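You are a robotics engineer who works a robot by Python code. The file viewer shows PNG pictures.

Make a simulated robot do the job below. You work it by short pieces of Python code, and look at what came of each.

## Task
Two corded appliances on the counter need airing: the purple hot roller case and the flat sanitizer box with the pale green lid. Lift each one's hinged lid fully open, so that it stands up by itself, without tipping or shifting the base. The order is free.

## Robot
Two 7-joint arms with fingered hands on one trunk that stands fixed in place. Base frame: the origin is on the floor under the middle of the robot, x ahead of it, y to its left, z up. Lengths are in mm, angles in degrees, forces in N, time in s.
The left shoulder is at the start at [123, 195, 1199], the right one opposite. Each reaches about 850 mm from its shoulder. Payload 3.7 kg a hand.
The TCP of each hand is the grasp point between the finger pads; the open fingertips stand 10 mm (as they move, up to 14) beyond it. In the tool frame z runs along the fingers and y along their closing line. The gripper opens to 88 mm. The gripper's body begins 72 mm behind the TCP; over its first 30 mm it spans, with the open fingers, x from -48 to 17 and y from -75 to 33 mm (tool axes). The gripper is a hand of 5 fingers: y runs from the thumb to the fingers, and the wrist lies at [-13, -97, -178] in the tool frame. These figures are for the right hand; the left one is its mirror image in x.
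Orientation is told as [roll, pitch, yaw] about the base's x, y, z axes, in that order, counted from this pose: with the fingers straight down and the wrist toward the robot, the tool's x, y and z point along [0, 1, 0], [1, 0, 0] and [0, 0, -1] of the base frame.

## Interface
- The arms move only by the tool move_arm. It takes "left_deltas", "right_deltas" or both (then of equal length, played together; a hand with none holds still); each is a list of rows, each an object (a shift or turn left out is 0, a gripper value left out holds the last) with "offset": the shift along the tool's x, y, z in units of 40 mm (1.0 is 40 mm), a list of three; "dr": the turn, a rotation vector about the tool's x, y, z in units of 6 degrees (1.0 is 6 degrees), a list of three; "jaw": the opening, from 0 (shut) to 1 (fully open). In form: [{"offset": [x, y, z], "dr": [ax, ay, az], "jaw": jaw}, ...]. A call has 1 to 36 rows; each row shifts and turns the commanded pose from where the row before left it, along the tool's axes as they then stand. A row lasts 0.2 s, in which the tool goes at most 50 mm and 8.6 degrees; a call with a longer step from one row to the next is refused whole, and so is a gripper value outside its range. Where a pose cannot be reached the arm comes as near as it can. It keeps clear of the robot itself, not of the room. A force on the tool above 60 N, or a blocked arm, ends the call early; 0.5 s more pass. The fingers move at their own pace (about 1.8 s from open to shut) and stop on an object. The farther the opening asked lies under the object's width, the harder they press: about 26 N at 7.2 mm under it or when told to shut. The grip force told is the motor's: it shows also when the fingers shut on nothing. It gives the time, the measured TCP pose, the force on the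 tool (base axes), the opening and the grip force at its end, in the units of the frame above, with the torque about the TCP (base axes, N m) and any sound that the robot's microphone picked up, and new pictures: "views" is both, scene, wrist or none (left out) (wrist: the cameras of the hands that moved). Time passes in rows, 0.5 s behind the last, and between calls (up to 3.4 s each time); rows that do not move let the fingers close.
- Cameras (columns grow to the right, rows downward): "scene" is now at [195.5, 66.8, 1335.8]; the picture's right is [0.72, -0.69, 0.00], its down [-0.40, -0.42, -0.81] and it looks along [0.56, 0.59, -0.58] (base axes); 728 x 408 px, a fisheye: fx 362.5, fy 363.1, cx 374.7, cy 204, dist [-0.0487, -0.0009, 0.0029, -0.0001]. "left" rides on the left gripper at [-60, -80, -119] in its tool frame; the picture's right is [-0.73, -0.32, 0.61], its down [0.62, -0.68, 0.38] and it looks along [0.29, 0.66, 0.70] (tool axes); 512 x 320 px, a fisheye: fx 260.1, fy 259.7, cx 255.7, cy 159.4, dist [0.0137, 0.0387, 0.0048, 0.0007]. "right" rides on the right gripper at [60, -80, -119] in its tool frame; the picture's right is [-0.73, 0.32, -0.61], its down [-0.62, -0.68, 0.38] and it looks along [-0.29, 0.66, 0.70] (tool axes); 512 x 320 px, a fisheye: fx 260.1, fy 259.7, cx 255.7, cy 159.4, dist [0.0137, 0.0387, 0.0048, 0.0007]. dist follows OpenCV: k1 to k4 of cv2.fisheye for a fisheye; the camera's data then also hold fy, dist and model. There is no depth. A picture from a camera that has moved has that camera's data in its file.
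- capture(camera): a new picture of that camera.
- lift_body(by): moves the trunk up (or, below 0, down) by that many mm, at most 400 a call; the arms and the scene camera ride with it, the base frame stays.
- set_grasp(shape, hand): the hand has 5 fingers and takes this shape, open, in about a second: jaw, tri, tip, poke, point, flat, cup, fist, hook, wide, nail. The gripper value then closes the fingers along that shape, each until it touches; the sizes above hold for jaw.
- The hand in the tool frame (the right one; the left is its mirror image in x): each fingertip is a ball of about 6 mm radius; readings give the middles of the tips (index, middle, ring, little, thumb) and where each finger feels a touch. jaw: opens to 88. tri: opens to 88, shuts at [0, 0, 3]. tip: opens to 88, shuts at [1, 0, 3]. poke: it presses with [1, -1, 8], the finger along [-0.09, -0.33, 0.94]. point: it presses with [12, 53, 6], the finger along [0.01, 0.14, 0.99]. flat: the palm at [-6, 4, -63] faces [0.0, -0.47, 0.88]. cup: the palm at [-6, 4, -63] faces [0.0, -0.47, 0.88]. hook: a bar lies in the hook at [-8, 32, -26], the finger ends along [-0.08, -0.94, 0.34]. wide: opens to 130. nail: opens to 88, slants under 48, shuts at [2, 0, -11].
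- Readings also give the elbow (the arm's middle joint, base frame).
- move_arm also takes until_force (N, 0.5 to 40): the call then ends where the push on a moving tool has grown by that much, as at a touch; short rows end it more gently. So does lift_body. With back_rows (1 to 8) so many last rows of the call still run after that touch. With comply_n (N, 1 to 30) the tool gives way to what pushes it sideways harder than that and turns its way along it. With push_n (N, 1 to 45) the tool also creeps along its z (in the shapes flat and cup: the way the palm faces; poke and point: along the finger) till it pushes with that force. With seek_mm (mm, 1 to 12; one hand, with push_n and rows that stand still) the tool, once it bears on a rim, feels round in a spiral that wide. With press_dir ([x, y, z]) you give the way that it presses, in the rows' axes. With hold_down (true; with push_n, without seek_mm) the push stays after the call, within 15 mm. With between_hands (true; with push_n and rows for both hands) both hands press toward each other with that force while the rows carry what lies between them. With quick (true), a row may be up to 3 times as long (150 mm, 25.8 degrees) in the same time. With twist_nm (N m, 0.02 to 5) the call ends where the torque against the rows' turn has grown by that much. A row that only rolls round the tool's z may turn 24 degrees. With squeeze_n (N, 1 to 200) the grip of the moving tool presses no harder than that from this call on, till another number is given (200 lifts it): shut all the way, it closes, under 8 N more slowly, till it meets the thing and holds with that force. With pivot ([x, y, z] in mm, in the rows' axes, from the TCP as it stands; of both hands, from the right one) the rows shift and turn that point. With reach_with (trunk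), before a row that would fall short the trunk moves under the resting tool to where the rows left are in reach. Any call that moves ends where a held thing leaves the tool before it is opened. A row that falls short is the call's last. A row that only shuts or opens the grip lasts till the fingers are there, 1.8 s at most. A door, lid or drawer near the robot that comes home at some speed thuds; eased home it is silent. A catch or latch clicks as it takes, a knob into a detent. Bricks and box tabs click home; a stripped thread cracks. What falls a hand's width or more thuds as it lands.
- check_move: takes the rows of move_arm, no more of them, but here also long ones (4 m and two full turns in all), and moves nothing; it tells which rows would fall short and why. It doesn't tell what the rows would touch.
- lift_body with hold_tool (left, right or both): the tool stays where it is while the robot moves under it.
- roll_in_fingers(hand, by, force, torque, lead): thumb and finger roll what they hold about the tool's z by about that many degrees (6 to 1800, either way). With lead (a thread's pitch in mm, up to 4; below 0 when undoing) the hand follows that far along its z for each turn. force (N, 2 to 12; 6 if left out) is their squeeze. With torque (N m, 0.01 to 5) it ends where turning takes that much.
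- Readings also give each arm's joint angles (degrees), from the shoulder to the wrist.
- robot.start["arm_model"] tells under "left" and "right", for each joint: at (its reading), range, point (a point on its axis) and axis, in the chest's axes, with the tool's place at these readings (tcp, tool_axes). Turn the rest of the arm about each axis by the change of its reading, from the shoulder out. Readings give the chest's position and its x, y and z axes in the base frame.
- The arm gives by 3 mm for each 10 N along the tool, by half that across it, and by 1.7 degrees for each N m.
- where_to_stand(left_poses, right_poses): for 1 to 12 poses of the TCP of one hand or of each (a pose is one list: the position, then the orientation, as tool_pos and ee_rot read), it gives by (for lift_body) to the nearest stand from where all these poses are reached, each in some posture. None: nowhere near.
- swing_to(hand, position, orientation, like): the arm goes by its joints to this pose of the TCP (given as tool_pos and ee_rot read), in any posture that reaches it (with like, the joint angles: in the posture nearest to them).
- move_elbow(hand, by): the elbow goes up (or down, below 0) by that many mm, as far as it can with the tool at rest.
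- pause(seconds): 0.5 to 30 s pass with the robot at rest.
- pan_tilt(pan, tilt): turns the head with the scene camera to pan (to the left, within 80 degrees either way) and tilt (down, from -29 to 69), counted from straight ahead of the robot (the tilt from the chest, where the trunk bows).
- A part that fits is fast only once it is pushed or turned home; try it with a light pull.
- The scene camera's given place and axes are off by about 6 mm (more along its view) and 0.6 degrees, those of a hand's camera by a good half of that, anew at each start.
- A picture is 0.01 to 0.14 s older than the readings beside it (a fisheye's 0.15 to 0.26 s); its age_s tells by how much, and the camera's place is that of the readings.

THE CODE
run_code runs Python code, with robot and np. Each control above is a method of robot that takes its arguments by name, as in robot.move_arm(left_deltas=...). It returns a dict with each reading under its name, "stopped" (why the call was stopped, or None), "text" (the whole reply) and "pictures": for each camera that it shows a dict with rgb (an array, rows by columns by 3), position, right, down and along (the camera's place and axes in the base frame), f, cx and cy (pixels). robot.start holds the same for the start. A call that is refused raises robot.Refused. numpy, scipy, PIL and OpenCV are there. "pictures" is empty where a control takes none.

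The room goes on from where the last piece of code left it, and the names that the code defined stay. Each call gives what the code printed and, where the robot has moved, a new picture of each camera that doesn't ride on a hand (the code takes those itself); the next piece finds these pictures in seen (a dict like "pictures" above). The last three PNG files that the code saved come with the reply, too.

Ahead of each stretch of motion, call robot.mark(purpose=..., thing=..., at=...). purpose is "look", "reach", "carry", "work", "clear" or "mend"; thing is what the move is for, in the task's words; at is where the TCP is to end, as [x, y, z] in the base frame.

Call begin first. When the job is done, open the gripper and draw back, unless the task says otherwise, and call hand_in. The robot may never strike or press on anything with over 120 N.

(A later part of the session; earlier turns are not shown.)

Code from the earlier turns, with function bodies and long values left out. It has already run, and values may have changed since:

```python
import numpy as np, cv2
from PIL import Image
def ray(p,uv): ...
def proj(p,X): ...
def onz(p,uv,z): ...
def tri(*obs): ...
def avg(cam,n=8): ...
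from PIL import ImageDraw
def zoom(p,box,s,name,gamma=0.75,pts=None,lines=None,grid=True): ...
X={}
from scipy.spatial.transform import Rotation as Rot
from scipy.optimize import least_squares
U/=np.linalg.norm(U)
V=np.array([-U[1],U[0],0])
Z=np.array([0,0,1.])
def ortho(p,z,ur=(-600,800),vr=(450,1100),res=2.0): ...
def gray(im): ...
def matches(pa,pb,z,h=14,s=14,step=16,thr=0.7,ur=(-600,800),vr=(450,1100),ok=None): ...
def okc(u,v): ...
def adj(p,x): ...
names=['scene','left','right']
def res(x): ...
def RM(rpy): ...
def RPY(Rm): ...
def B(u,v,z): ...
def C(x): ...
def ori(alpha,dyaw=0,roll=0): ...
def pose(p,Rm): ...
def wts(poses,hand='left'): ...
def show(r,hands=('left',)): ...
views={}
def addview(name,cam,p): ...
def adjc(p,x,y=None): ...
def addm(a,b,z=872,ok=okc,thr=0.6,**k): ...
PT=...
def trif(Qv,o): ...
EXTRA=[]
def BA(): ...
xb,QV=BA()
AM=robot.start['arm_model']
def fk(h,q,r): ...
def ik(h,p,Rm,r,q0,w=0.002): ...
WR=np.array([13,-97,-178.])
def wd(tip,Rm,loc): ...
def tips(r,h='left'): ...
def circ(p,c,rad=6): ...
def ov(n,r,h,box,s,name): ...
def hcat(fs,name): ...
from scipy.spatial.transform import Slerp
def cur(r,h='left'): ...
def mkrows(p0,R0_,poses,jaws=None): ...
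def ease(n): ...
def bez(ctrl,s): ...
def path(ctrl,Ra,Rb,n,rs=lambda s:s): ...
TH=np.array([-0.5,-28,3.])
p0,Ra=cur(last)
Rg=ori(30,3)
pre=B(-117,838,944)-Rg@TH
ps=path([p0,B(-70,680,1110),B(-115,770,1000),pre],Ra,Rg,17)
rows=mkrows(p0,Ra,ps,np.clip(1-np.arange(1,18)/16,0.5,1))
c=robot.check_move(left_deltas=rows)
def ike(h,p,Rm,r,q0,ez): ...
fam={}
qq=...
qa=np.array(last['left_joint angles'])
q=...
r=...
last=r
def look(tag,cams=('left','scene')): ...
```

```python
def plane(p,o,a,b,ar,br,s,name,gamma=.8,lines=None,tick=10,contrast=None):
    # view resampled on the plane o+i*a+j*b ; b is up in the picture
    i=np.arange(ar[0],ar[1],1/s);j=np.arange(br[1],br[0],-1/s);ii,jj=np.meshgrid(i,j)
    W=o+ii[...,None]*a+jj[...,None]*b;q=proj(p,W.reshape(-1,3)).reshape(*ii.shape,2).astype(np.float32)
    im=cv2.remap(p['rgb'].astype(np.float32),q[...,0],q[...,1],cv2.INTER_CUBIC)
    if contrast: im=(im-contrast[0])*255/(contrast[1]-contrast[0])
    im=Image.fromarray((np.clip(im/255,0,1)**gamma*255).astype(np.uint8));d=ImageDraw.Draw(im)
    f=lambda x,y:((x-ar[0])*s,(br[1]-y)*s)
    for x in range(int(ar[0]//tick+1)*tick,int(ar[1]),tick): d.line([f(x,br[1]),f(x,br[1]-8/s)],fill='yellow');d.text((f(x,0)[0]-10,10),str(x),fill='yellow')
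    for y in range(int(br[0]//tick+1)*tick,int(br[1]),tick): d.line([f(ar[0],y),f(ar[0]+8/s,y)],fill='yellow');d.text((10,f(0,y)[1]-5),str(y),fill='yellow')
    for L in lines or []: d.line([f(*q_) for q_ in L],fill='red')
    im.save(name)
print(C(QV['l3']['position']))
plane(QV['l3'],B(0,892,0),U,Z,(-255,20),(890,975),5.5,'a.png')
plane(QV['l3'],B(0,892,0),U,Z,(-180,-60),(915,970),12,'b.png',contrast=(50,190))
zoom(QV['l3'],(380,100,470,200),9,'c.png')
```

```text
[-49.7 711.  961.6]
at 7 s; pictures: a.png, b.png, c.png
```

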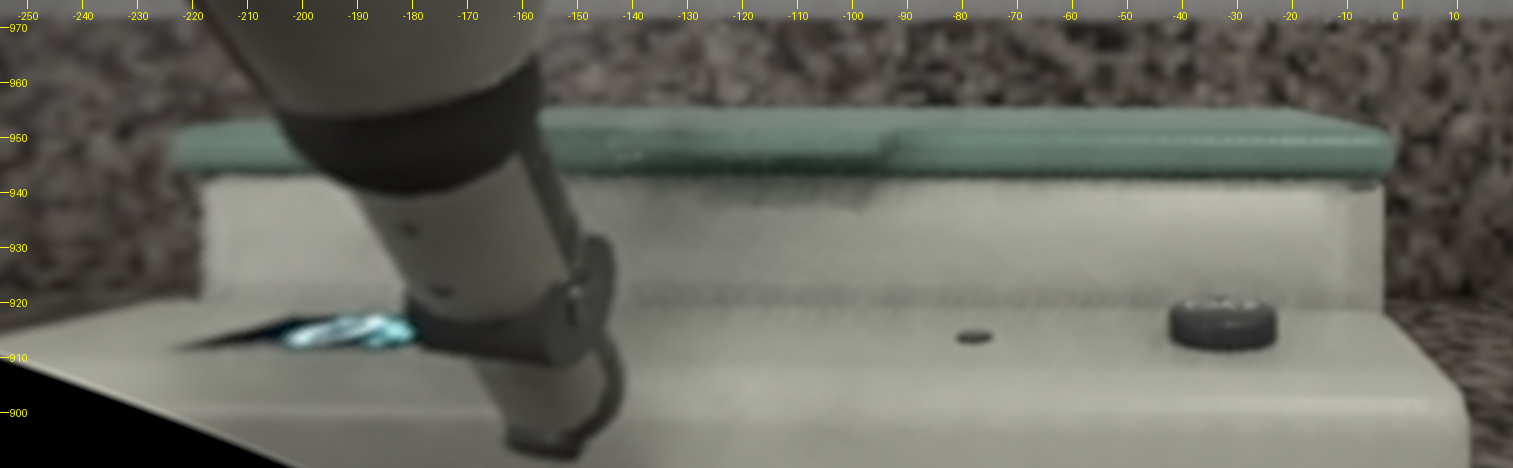

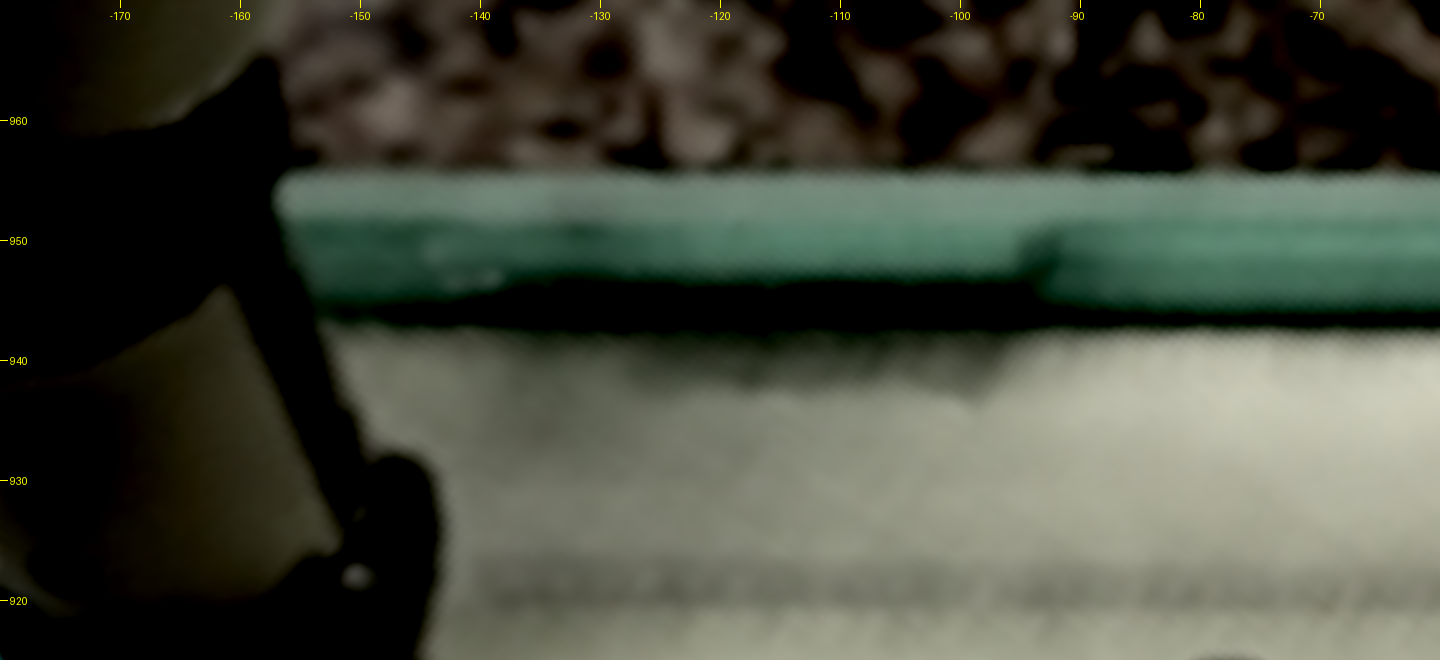

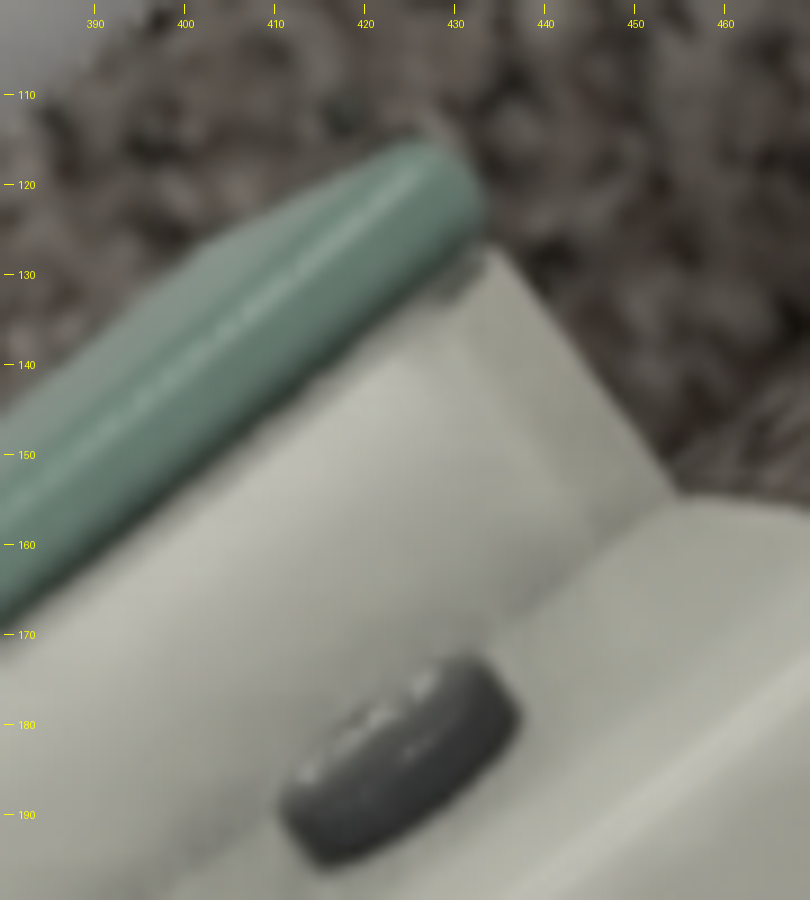

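```python
def pl(n,u,v,z): return tuple(proj(QV[n],B(u,v,z)))
PT['g_led']['l3']=pl('l3',-77.8,892,913.6)
PT['g_btn']['l3']=pl('l3',-32.5,892,916)
PT['g_tabr']['l3']=pl('l3',-95,892,947.5)
PT['g_disp']['l3']=pl('l3',-191.5,892,914.7)
PT['g_lfr']['l3']=pl('l3',-2,892,943.5)
PT['g_tfl']['l3']=pl('l3',-224,892,947)
zoom(QV['s1'],(360,60,412,105),10,'t1.png');zoom(QV['s2'],(310,0,365,52),10,'t2.png');zoom(QV['l3'],(355,0,450,60),7,'t3.png')
hcat(['t1.png','t2.png','t3.png'],'a.png')
xb,QV=BA()
plane(QV['s1'],B(0,0,947),U,V,(-250,20),(830,1040),4,'b.png',contrast=(40,200))
```

```text
mount [[ 2.48  0.74  7.28 -0.1  -0.11  0.09]
 [ 0.43 -1.55  0.79 -0.22 -0.07  0.07]
 [-1.8  -0.49 -6.8  -0.59 -0.33  0.06]] ZC 881.5414843550626 +- 1.4207799450742766
p_btn [405.4 833.6 920.6] 0.4
p_led [365.1 832.8 917.8] 0.3
p_disp [296.3 837.5 916.1] 0.3
p_tfr [435.1 862.1 974.3] 0.7
p_tbl [240.7 970.6 974.6] 0.3
p_tbr [437.1 964.7 974.4] 0.7
p_lfr [434.1 861.5 920.9] 0.8
p_lfl [238.1 865.6 921.6] 0.7
p_tabr [359.9 851.7 971.1] 0.7
g_tbl [-232.4 1020.   952.8] 0.4
g_tbr [   1.9 1007.6  955. ] 0.2
g_tfl [-237.9  903.3  947.5] 1.5
g_lfr [ -1.5 895.7 943.5] 0.5
g_disp [-168.9  865.4  922.7] 3.0
g_led [-74.8 863.9 922. ] 0.8
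g_btn [-35.5 866.4 923. ] 0.5
g_tabr [-93.1 879.3 949.8] 1.0
g_bfr [ -3.1 845.7 884. ] 0.6
at 7 s; pictures: t3.png, a.png, b.png
```

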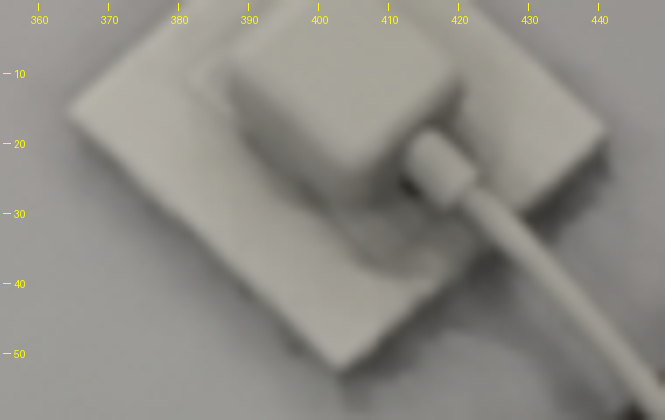

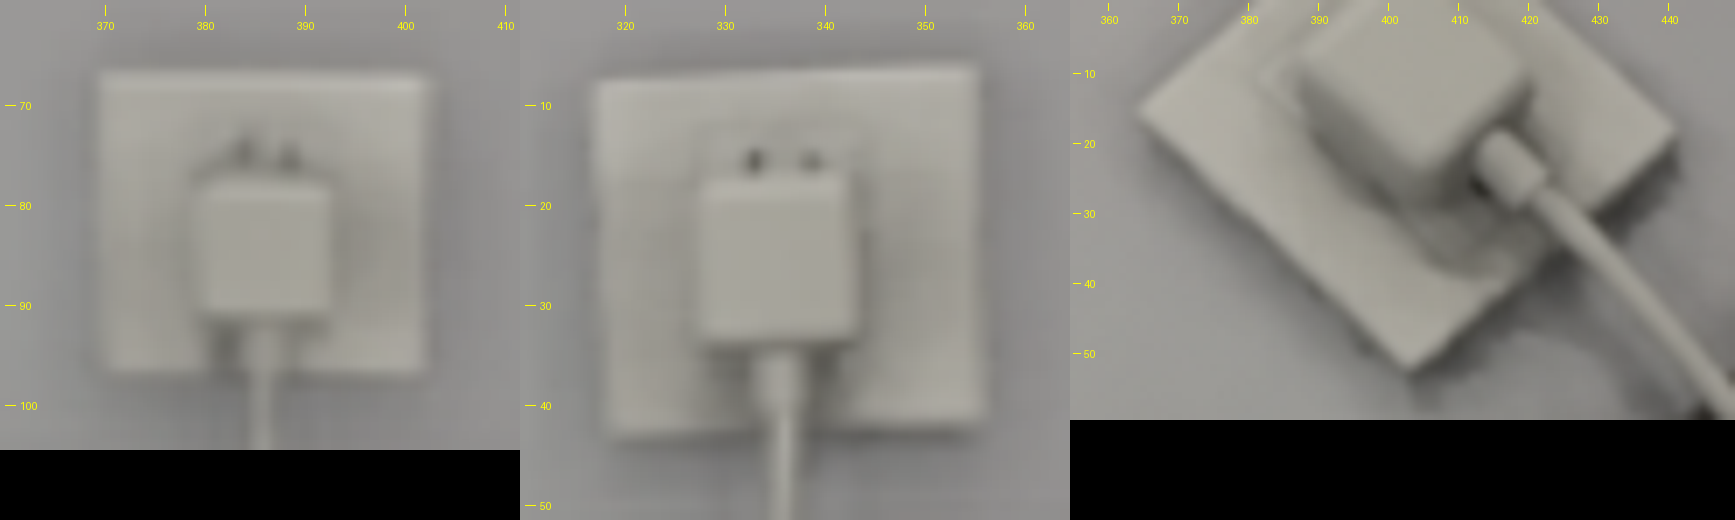

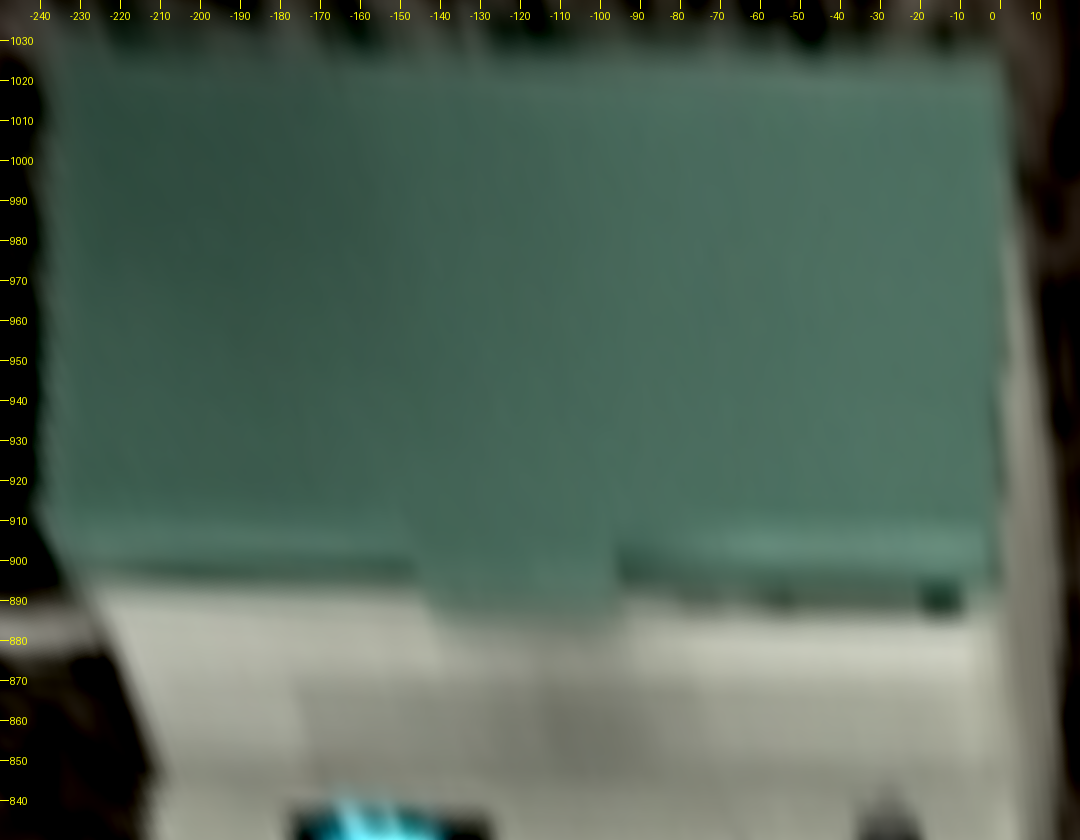

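```python
del PT['g_disp']['l3'];del PT['g_tfl']['l3']
PT['sk_tl']={'s1':(369.4,66.8),'s2':(317,7.6),'l3':(364.3,15.5)}
PT['sk_bl']={'s1':(370,96.7),'s2':(318.3,43),'l3':(403,52.7)}
PT['sk_br']={'s1':(402,96.8),'s2':(356,41.6),'l3':(441,18)}
p0,Ra=cur(last);tg=B(-119,868,938)-Rg@TH
ps=path([p0,tg],Ra,Rg,7)
rows=mkrows(p0,Ra,ps,[0.5]*7)
robot.mark(purpose='reach',thing='lid of the flat sanitizer box',at=[float(a) for a in tg])
r=robot.move_arm(left_deltas=rows);show(r);last=r;print(r['left_fingertips'],C(tips(r)[4]))
look('4')
zoom(QV['l4'],(0,0,512,320),3,'a.png',grid=False,pts=[proj(QV['l4'],X[k]) for k in X if k[0]=='g'],lines=[circ(QV['l4'],c) for c in tips(r)])
plane(QV['l4'],B(0,892,0),U,Z,(-200,20),(895,970),7,'b.png')
```

```text
t 8.7 stopped: None
left tcp uvz [-119.   879.5  965. ] rot [0.6, -60.0, 48.3] F [0.1 0.1 0.3] T [ 0.006 -0.036  0.02 ] open 43.0 elbow [-270.7  408.6  973.6] q [-29.3, 54.0, 70.1, 111.9, -23.3, -37.2, 98.8]
chest [227.5, 0.9, 1056.4] [[0.7463, 0.0, -0.6656], [0.0, 1.0, 0.0], [0.6656, 0.0, 0.7463]] [-74.0, 342.0]
[[-4.6, 27.1, 4.6], [8.3, 28.4, 3.1], [22.8, 29.0, 0.6], [35.9, 28.9, -9.7], [-0.2, -28.3, 1.8]] [-118.4  867.   939.6]
at 9 s; pictures: scene, a.png, b.png
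```

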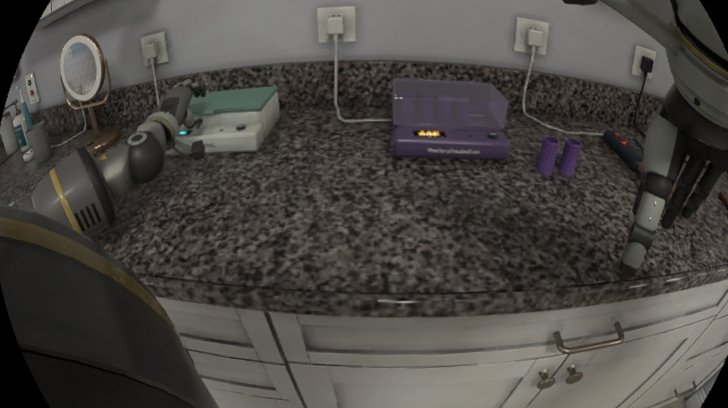

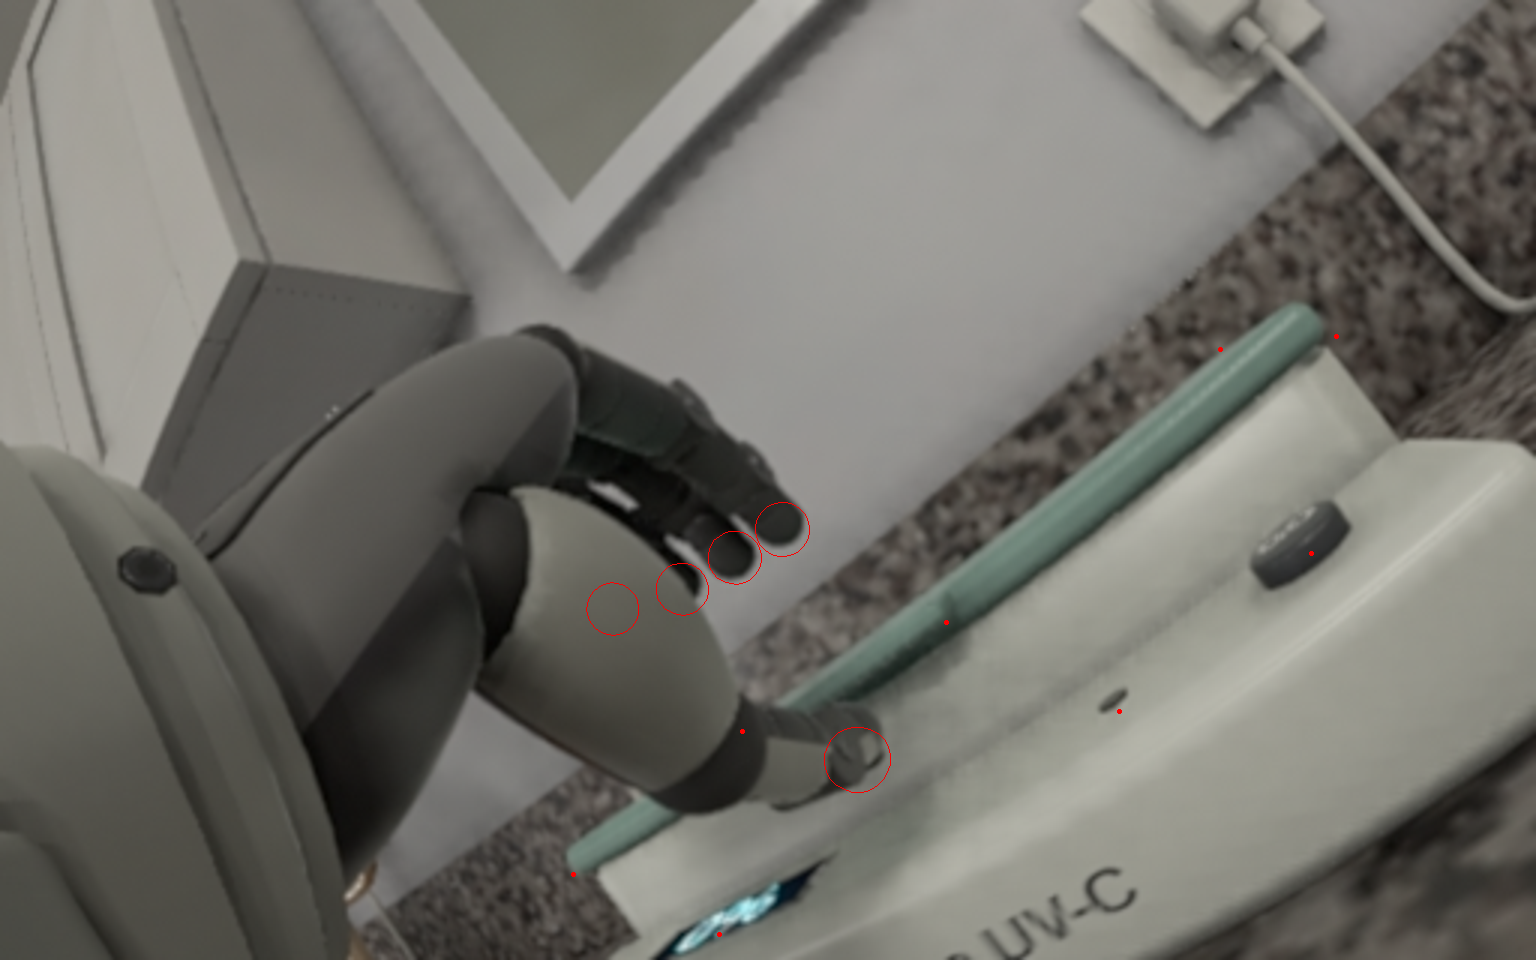

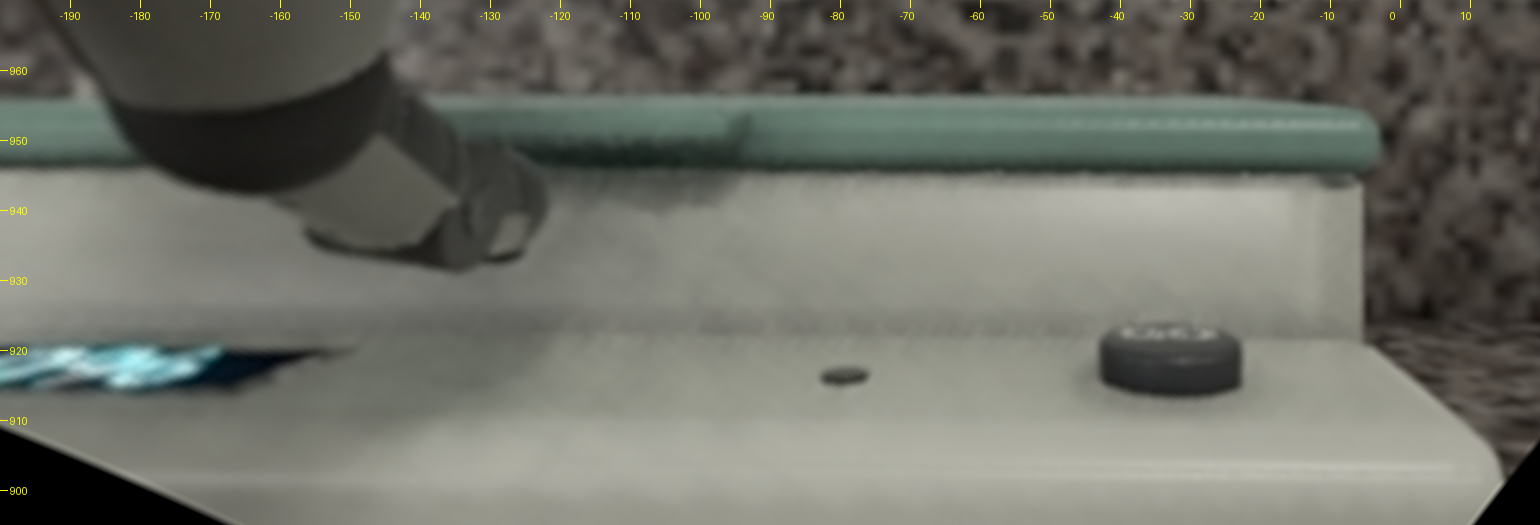

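```python
zoom(QV['l4'],(240,185,340,285),8,'t1.png',gamma=.6,lines=[circ(QV['l4'],c) for c in tips(last)])
zoom(QV['s4'],(165,90,245,165),10,'t2.png',gamma=.7,lines=[circ(QV['s4'],c) for c in tips(last)])
hcat(['t1.png','t2.png'],'a.png')
zoom(QV['l4'],(350,0,450,55),8,'t1.png');zoom(QV['l4'],(405,90,505,190),8,'t2.png');hcat(['t1.png','t2.png'],'b.png')
print(C(QV['l4']['position']),C(views['l4'][1]['position']),C(cur(last)[0]+cur(last)[1]@[-60,-80,-119]))
for n in('l1','l2','l3','l4'):
    p=views[n][1];print(n,p['position'],p['along'])
```

```text
[-53.1 739.7 958.5] [-54.1 738.8 957.4] [-52.8 739.3 954.9]
l1 [ 276.   361.  1390.3] [ 0.657   0.2901 -0.6958]
l2 [ 273.4  361.5 1245.4] [ 0.6619  0.2911 -0.6908]
l3 [453.5 548.6 961.2] [0.386  0.8963 0.2181]
l4 [471.5 571.3 957.4] [0.3942 0.8914 0.2239]
at 9 s; pictures: t1.png, t2.png, b.png
```

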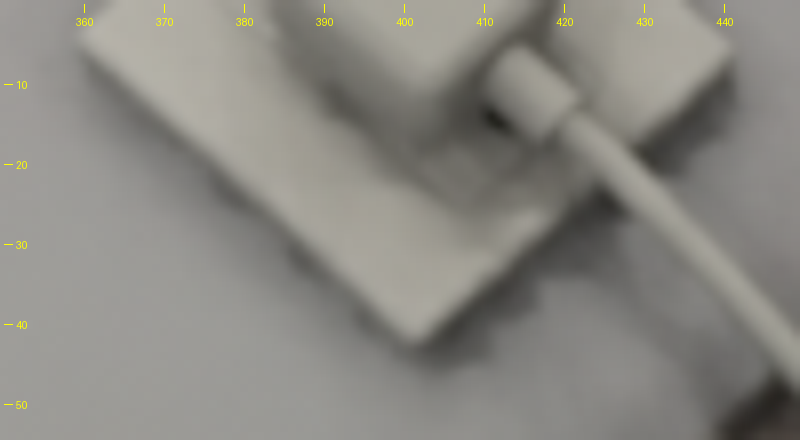

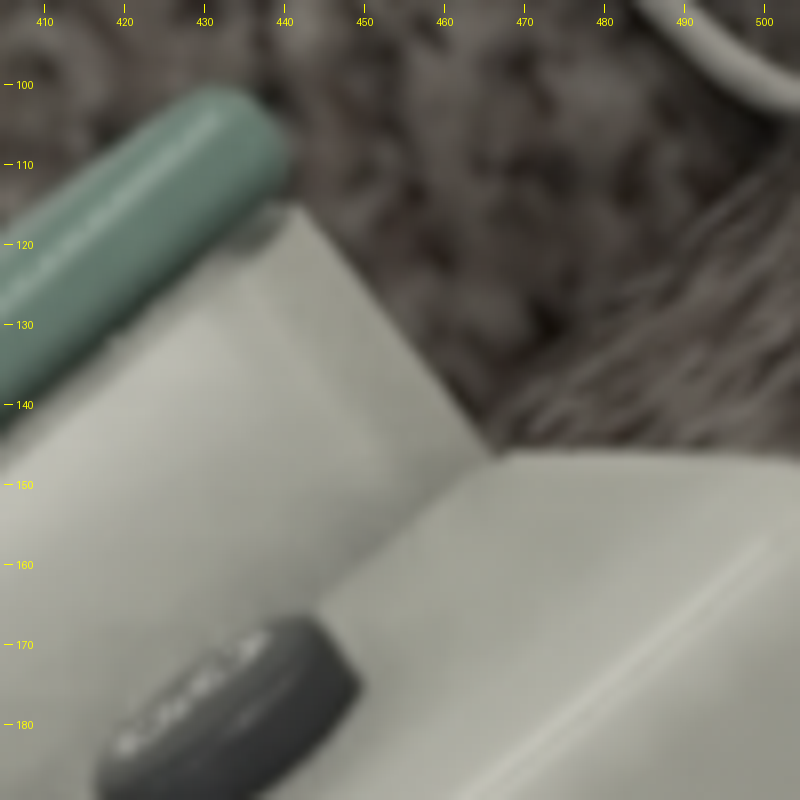

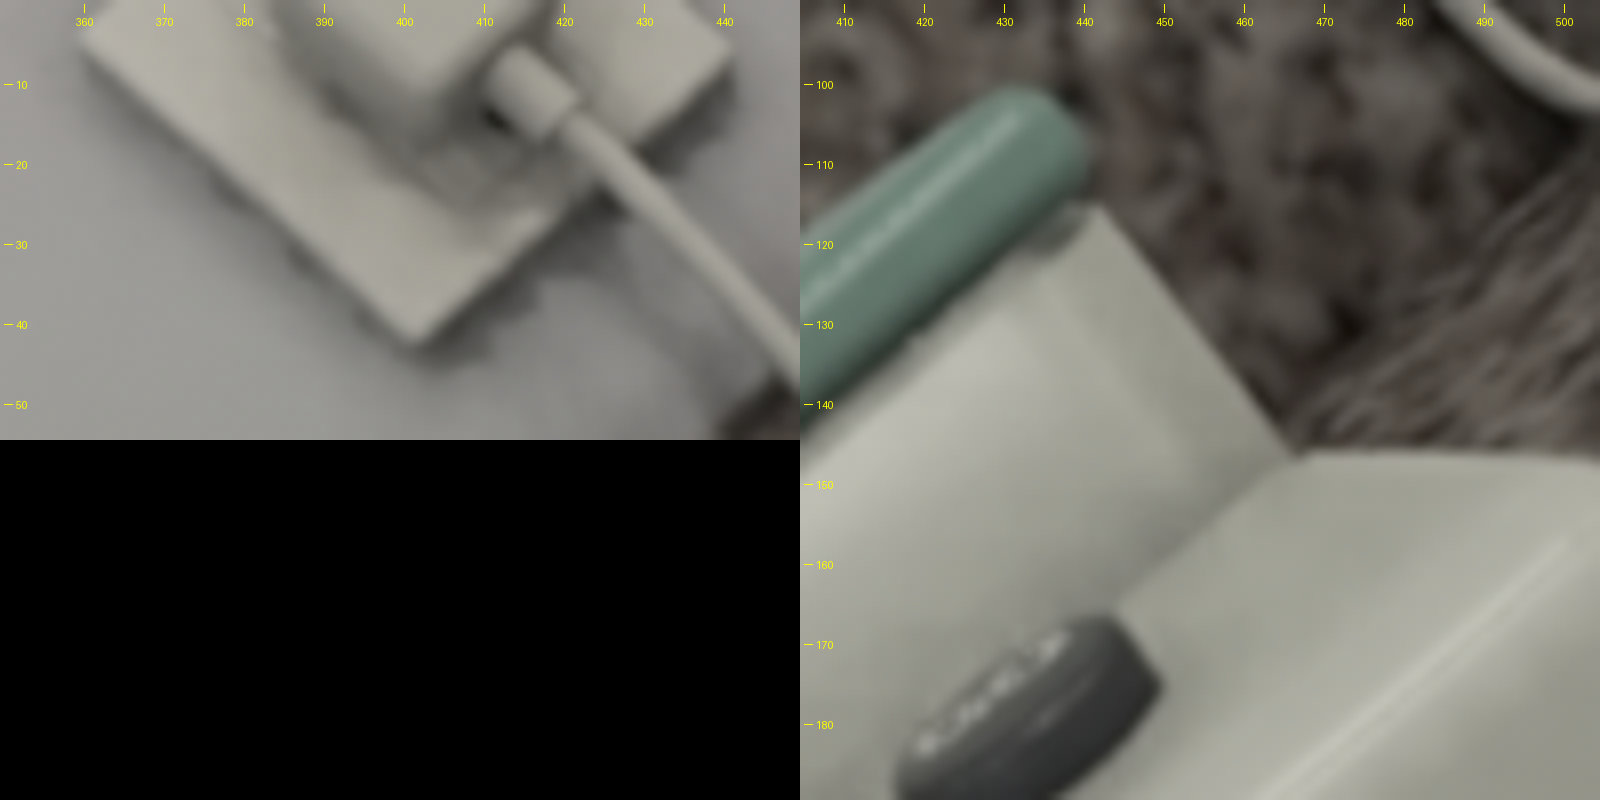

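View /workdir/runs/start0/a.png

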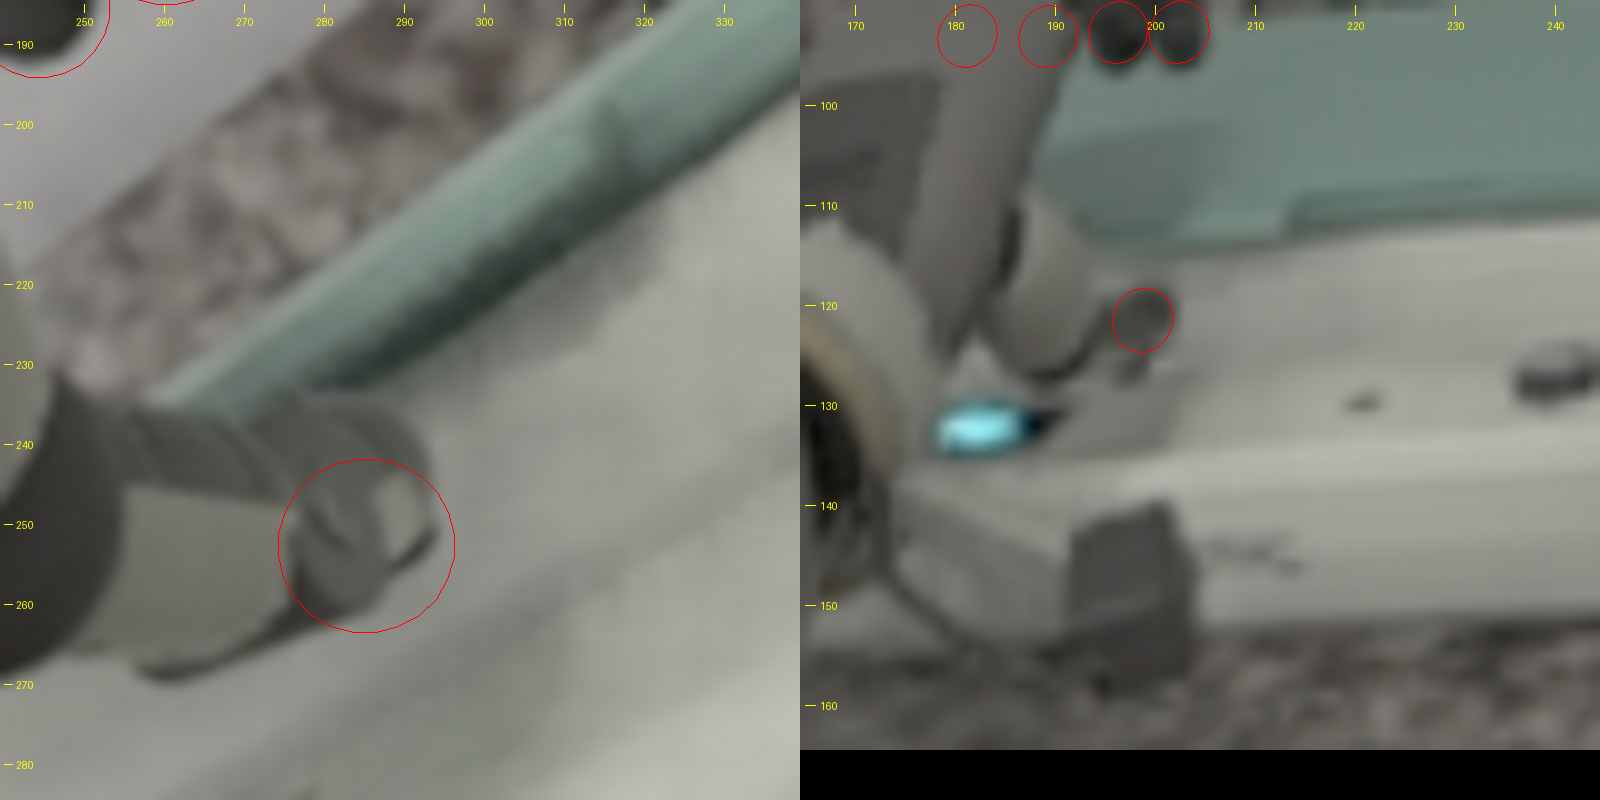

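```python
def camM(p):
    A=np.stack([p['right'],p['down'],p['along']],1);u_,_,vt=np.linalg.svd(A);return u_@vt
MN=np.array([[-0.73,-0.32,0.61],[0.62,-0.68,0.38],[0.29,0.66,0.70]]).T
p_,R_=cur(robot.start);MN1=R_.T@camM(views['l1'][1]);print(np.round(MN1.T,3),R_.T@(views['l1'][1]['position']-p_))
p_,R_=cur(robot.start,'right');print(np.round((R_.T@camM(views['r1'][1])).T,3))
MOUNT=MN1;MP=np.array([-60,-80,-119.])
def toolfrom(p):
    Rm=camM(p)@MOUNT.T;return p['position']-Rm@MP,Rm
def now(): return toolfrom(robot.capture(camera='left')['pictures']['left'])
for n in('l2','l3','l4'):
    a,b=toolfrom(views[n][1]);print(n,C(a),np.round(RPY(b),2))
a,b=now();print(C(a),RPY(b))
ft=a+np.array(last['left_fingertips'])@b.T;print([C(x) for x in ft])
EXTRA[:]=[('l4',ft[0],(259.3,174),1.0),('l4',ft[1],(243.3,184.3),1.0),('l4',ft[4],(283,245),1.0),('s4',ft[4],(198.8,121.3),.7),('s4',ft[0],(202.5,93.3),.7),('s4',ft[1],(196.2,93.7),.7)]
PT['g_led']['l4']=pl('l4',-79.3,892,916.4)
PT['g_btn']['l4']=pl('l4',-32.7,892,918.8)
PT['g_tabr']['l4']=pl('l4',-96,892,950.7)
PT['g_lfr']['l4']=pl('l4',-3.7,892,946)
PT['g_jr']={'l3':(455,154.5),'l4':(467,146.3),'s2':(261,123.5),'s1':(330.5,170.5)}
PT['g_jl']={'l3':pl('l3',-218,892,920.3),'l4':(648/3-.33,936/3-.33),'s2':(163.5,130),'s1':(237.5,172)}
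PT['sk_tl']['l4']=(359,4.5);PT['sk_bl']['l4']=(401.2,43);PT['sk_br']['l4']=(441,5.3)
PT['mir']={'l3':(610/3-.33,283/3-.33),'l4':(568/3-.33,272/3-.33),'s1':(256.3,36)}
addm('s2','s4',z=881);addm('s2','s3',z=881)
xb,QV=BA()
```

```text
[[-0.728 -0.32   0.606]
 [ 0.62  -0.684  0.384]
 [ 0.291  0.656  0.696]] [ -59.57145356  -79.99181763 -119.30415346]
[[-0.727  0.322 -0.607]
 [-0.622 -0.682  0.383]
 [-0.291  0.656  0.696]]
l2 [ -35.2  549.7 1127.1] [ 0.17 -0.41 -0.19]
l3 [-119.   849.6  970.7] [  0.12 -59.87  49.25]
l4 [-120.5  878.9  967.9] [  1.17 -60.06  47.89]
[-120.5  878.9  967.9] [  1.16577996 -60.05757906  47.88877667]
[array([-116.5,  896.6,  989.1]), array([-129.3,  895.4,  991.1]), array([-143.7,  892.9,  993. ]), array([-156.3,  883.3,  998.2]), array([-120. ,  866.4,  942.5])]
s2 s4 206 [ 2.  -2.4  0. ]
s2 s3 207 [ 2.4 -2.3  0. ]
mount [[ 1.94 -1.01  4.73 -0.05 -0.11  0.11]
 [-1.95 -2.11 -1.5  -0.26 -0.12  0.11]
 [-0.35 -1.16 -8.21 -0.56 -0.34  0.13]] ZC 882.7393954250472 +- 0.7960394217961041
p_btn [406.4 835.5 922. ] 0.4
p_led [365.9 834.7 919.2] 0.3
p_disp [296.9 839.6 917.5] 0.2
p_tfr [436.2 864.1 975.9] 0.7
p_tbl [241.1 973.2 976.3] 0.3
p_tbr [438.2 967.1 976.1] 0.7
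p_lfr [435.2 863.5 922.3] 0.8
p_lfl [238.5 867.8 923. ] 0.7
p_tabr [360.7 853.6 972.7] 0.7
g_tbl [-234.1 1023.4  954.5] 0.4
g_tbr [   1.3 1010.6  956.7] 0.2
g_tfl [-238.5  902.9  951. ] 0.4
g_lfr [ -1.7 896.9 945.7] 0.3
g_disp [-170.9  870.9  922.4] 0.5
g_led [-76.6 868.  922.6] 0.4
g_btn [-36.2 868.6 924.4] 0.3
g_tabr [-94.7 881.8 951.5] 0.6
g_bfr [ -3.8 848.1 885.2] 0.6
sk_tl [  82.8 1089.4 1112.6] 0.3
sk_bl [  82.7 1089.5 1030.5] 0.2
sk_br [ 165.7 1087.1 1031.4] 0.4
g_jr [ -4.5 893.8 920.5] 0.8
g_jl [-236.3  906.2  918.2] 1.4
mir [-203.8 1089.3 1213.1] 1.0
at 9 s; pictures: none, as the robot has not moved
```

```python
def arc(hv,hz,r,h,th,u):
    t=np.radians(th);return B(u,hv-r*np.cos(t)+h*np.sin(t),hz+r*np.sin(t)+h*np.cos(t))
p0,Ra=now();THm=np.array(last['left_fingertips'][4]);t0=p0+Ra@THm
way=[B(-120,869,940.5),B(-120,873.5,939),B(-119.5,878.5,938.5),B(-119,883,938.5),B(-119,886,939),B(-119,887.3,941)]
way+=[arc(1015,945,127.5,0,th,-119) for th in (0,2,4,6,8,10,12,14)]
ps=[(w-Ra@THm,Ra) for w in way]
robot.mark(purpose='work',thing='lid of the flat sanitizer box',at=[float(a) for a in ps[-1][0]])
r=robot.move_arm(left_deltas=mkrows(p0,Ra,ps),until_force=5);show(r);last=r;print(C(tips(r)[4]))
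print([l for l in r['text'].split('\n') if 'touch' in l or 'sound' in l or 'heard' in l])
look('5')
a,b=now();print(C(a+b@THm))
zoom(QV['l5'],(0,0,512,320),3,'a.png',grid=False)
```

```text
t 12.0 stopped: None
left tcp uvz [-117.9  902.9  999. ] rot [0.7, -60.0, 48.3] F [ 0.6  0.3 -0.5] T [-0.064 -0.006 -0.01 ] open 44.0 elbow [-265.8  430.2  992.2] q [-31.7, 58.5, 75.5, 107.9, -16.3, -36.3, 94.5]
chest [229.1, 0.4, 1058.5] [[0.7503, 0.0, -0.661], [0.0, 1.0, -0.0001], [0.661, 0.0001, 0.7503]] [-74.0, 342.0]
[-118.   890.5  972.3]
['left_touch: [-, -, -, -, [0.0, -22.7, 1.1]]']
[-118.   890.9  974.1]
at 12 s; pictures: scene, a.png
```

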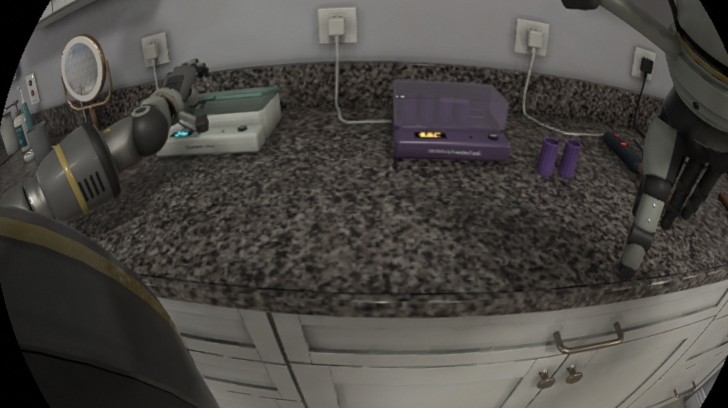

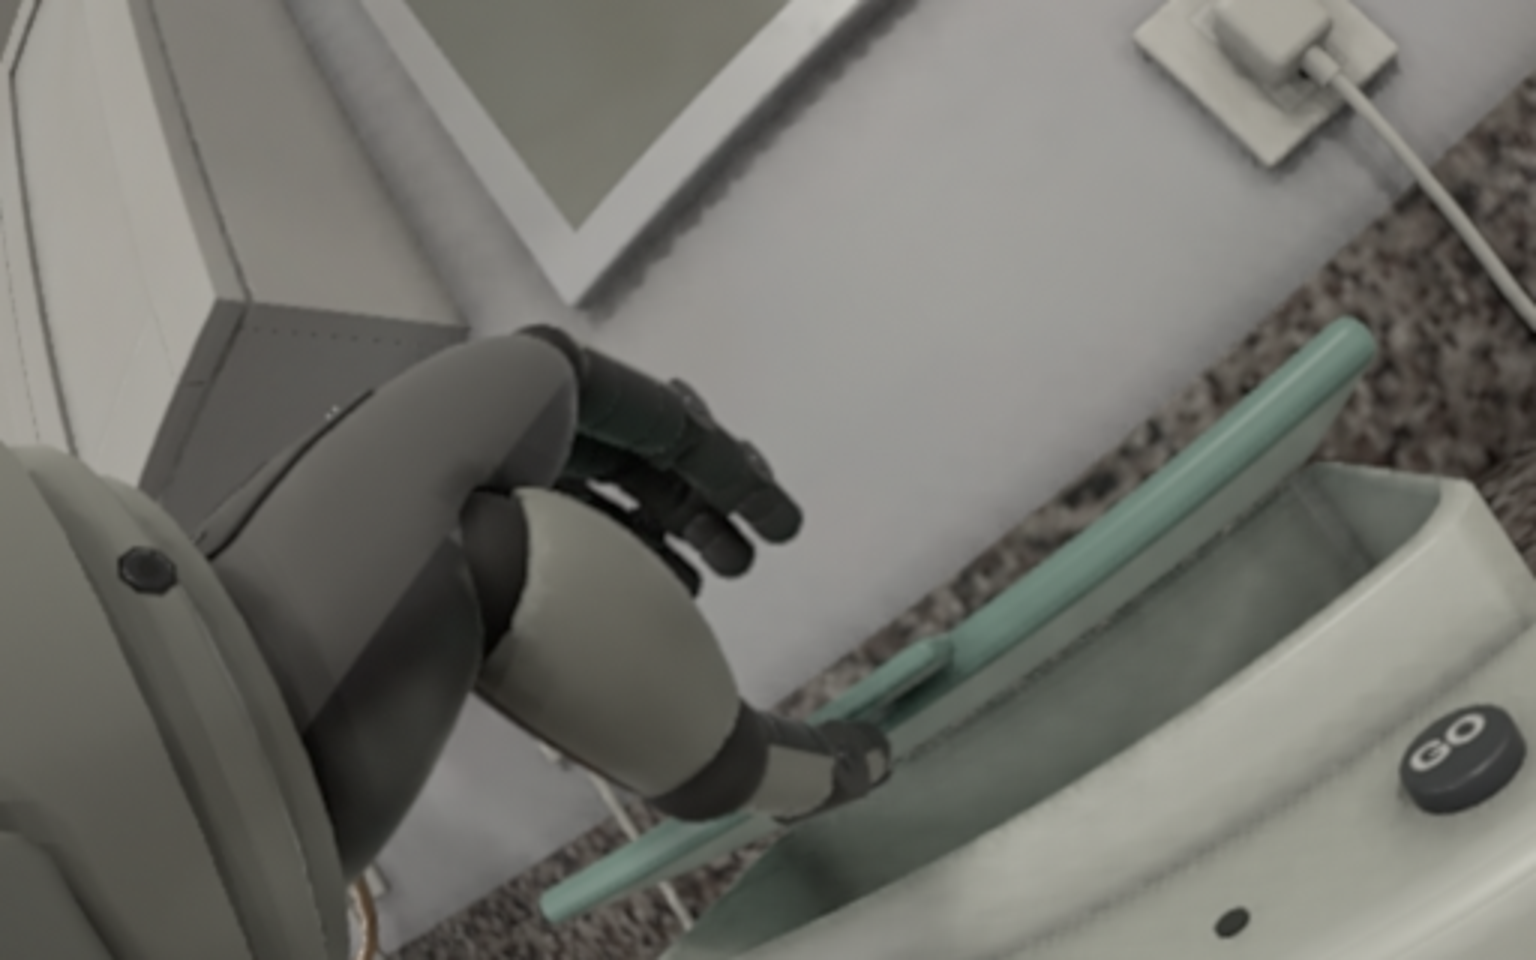

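```python
print(last['left_fingertips'],last['left_touch'])
zoom(QV['l5'],(245,195,345,285),8,'t1.png',gamma=.55)
zoom(QV['s5'],(165,75,245,150),10,'t2.png',gamma=.7)
hcat(['t1.png','t2.png'],'a.png')
plane(QV['l5'],B(0,895,0),U,Z,(-250,20),(900,1000),5.5,'b.png')
```

```text
[[-5.0, 28.0, 4.4], [8.3, 28.4, 3.1], [22.8, 29.0, 0.6], [35.9, 28.9, -9.7], [0.5, -29.3, 2.6]] [None, None, None, None, [0.0, -22.7, 1.1]]
at 12 s; pictures: t2.png, a.png, b.png
```

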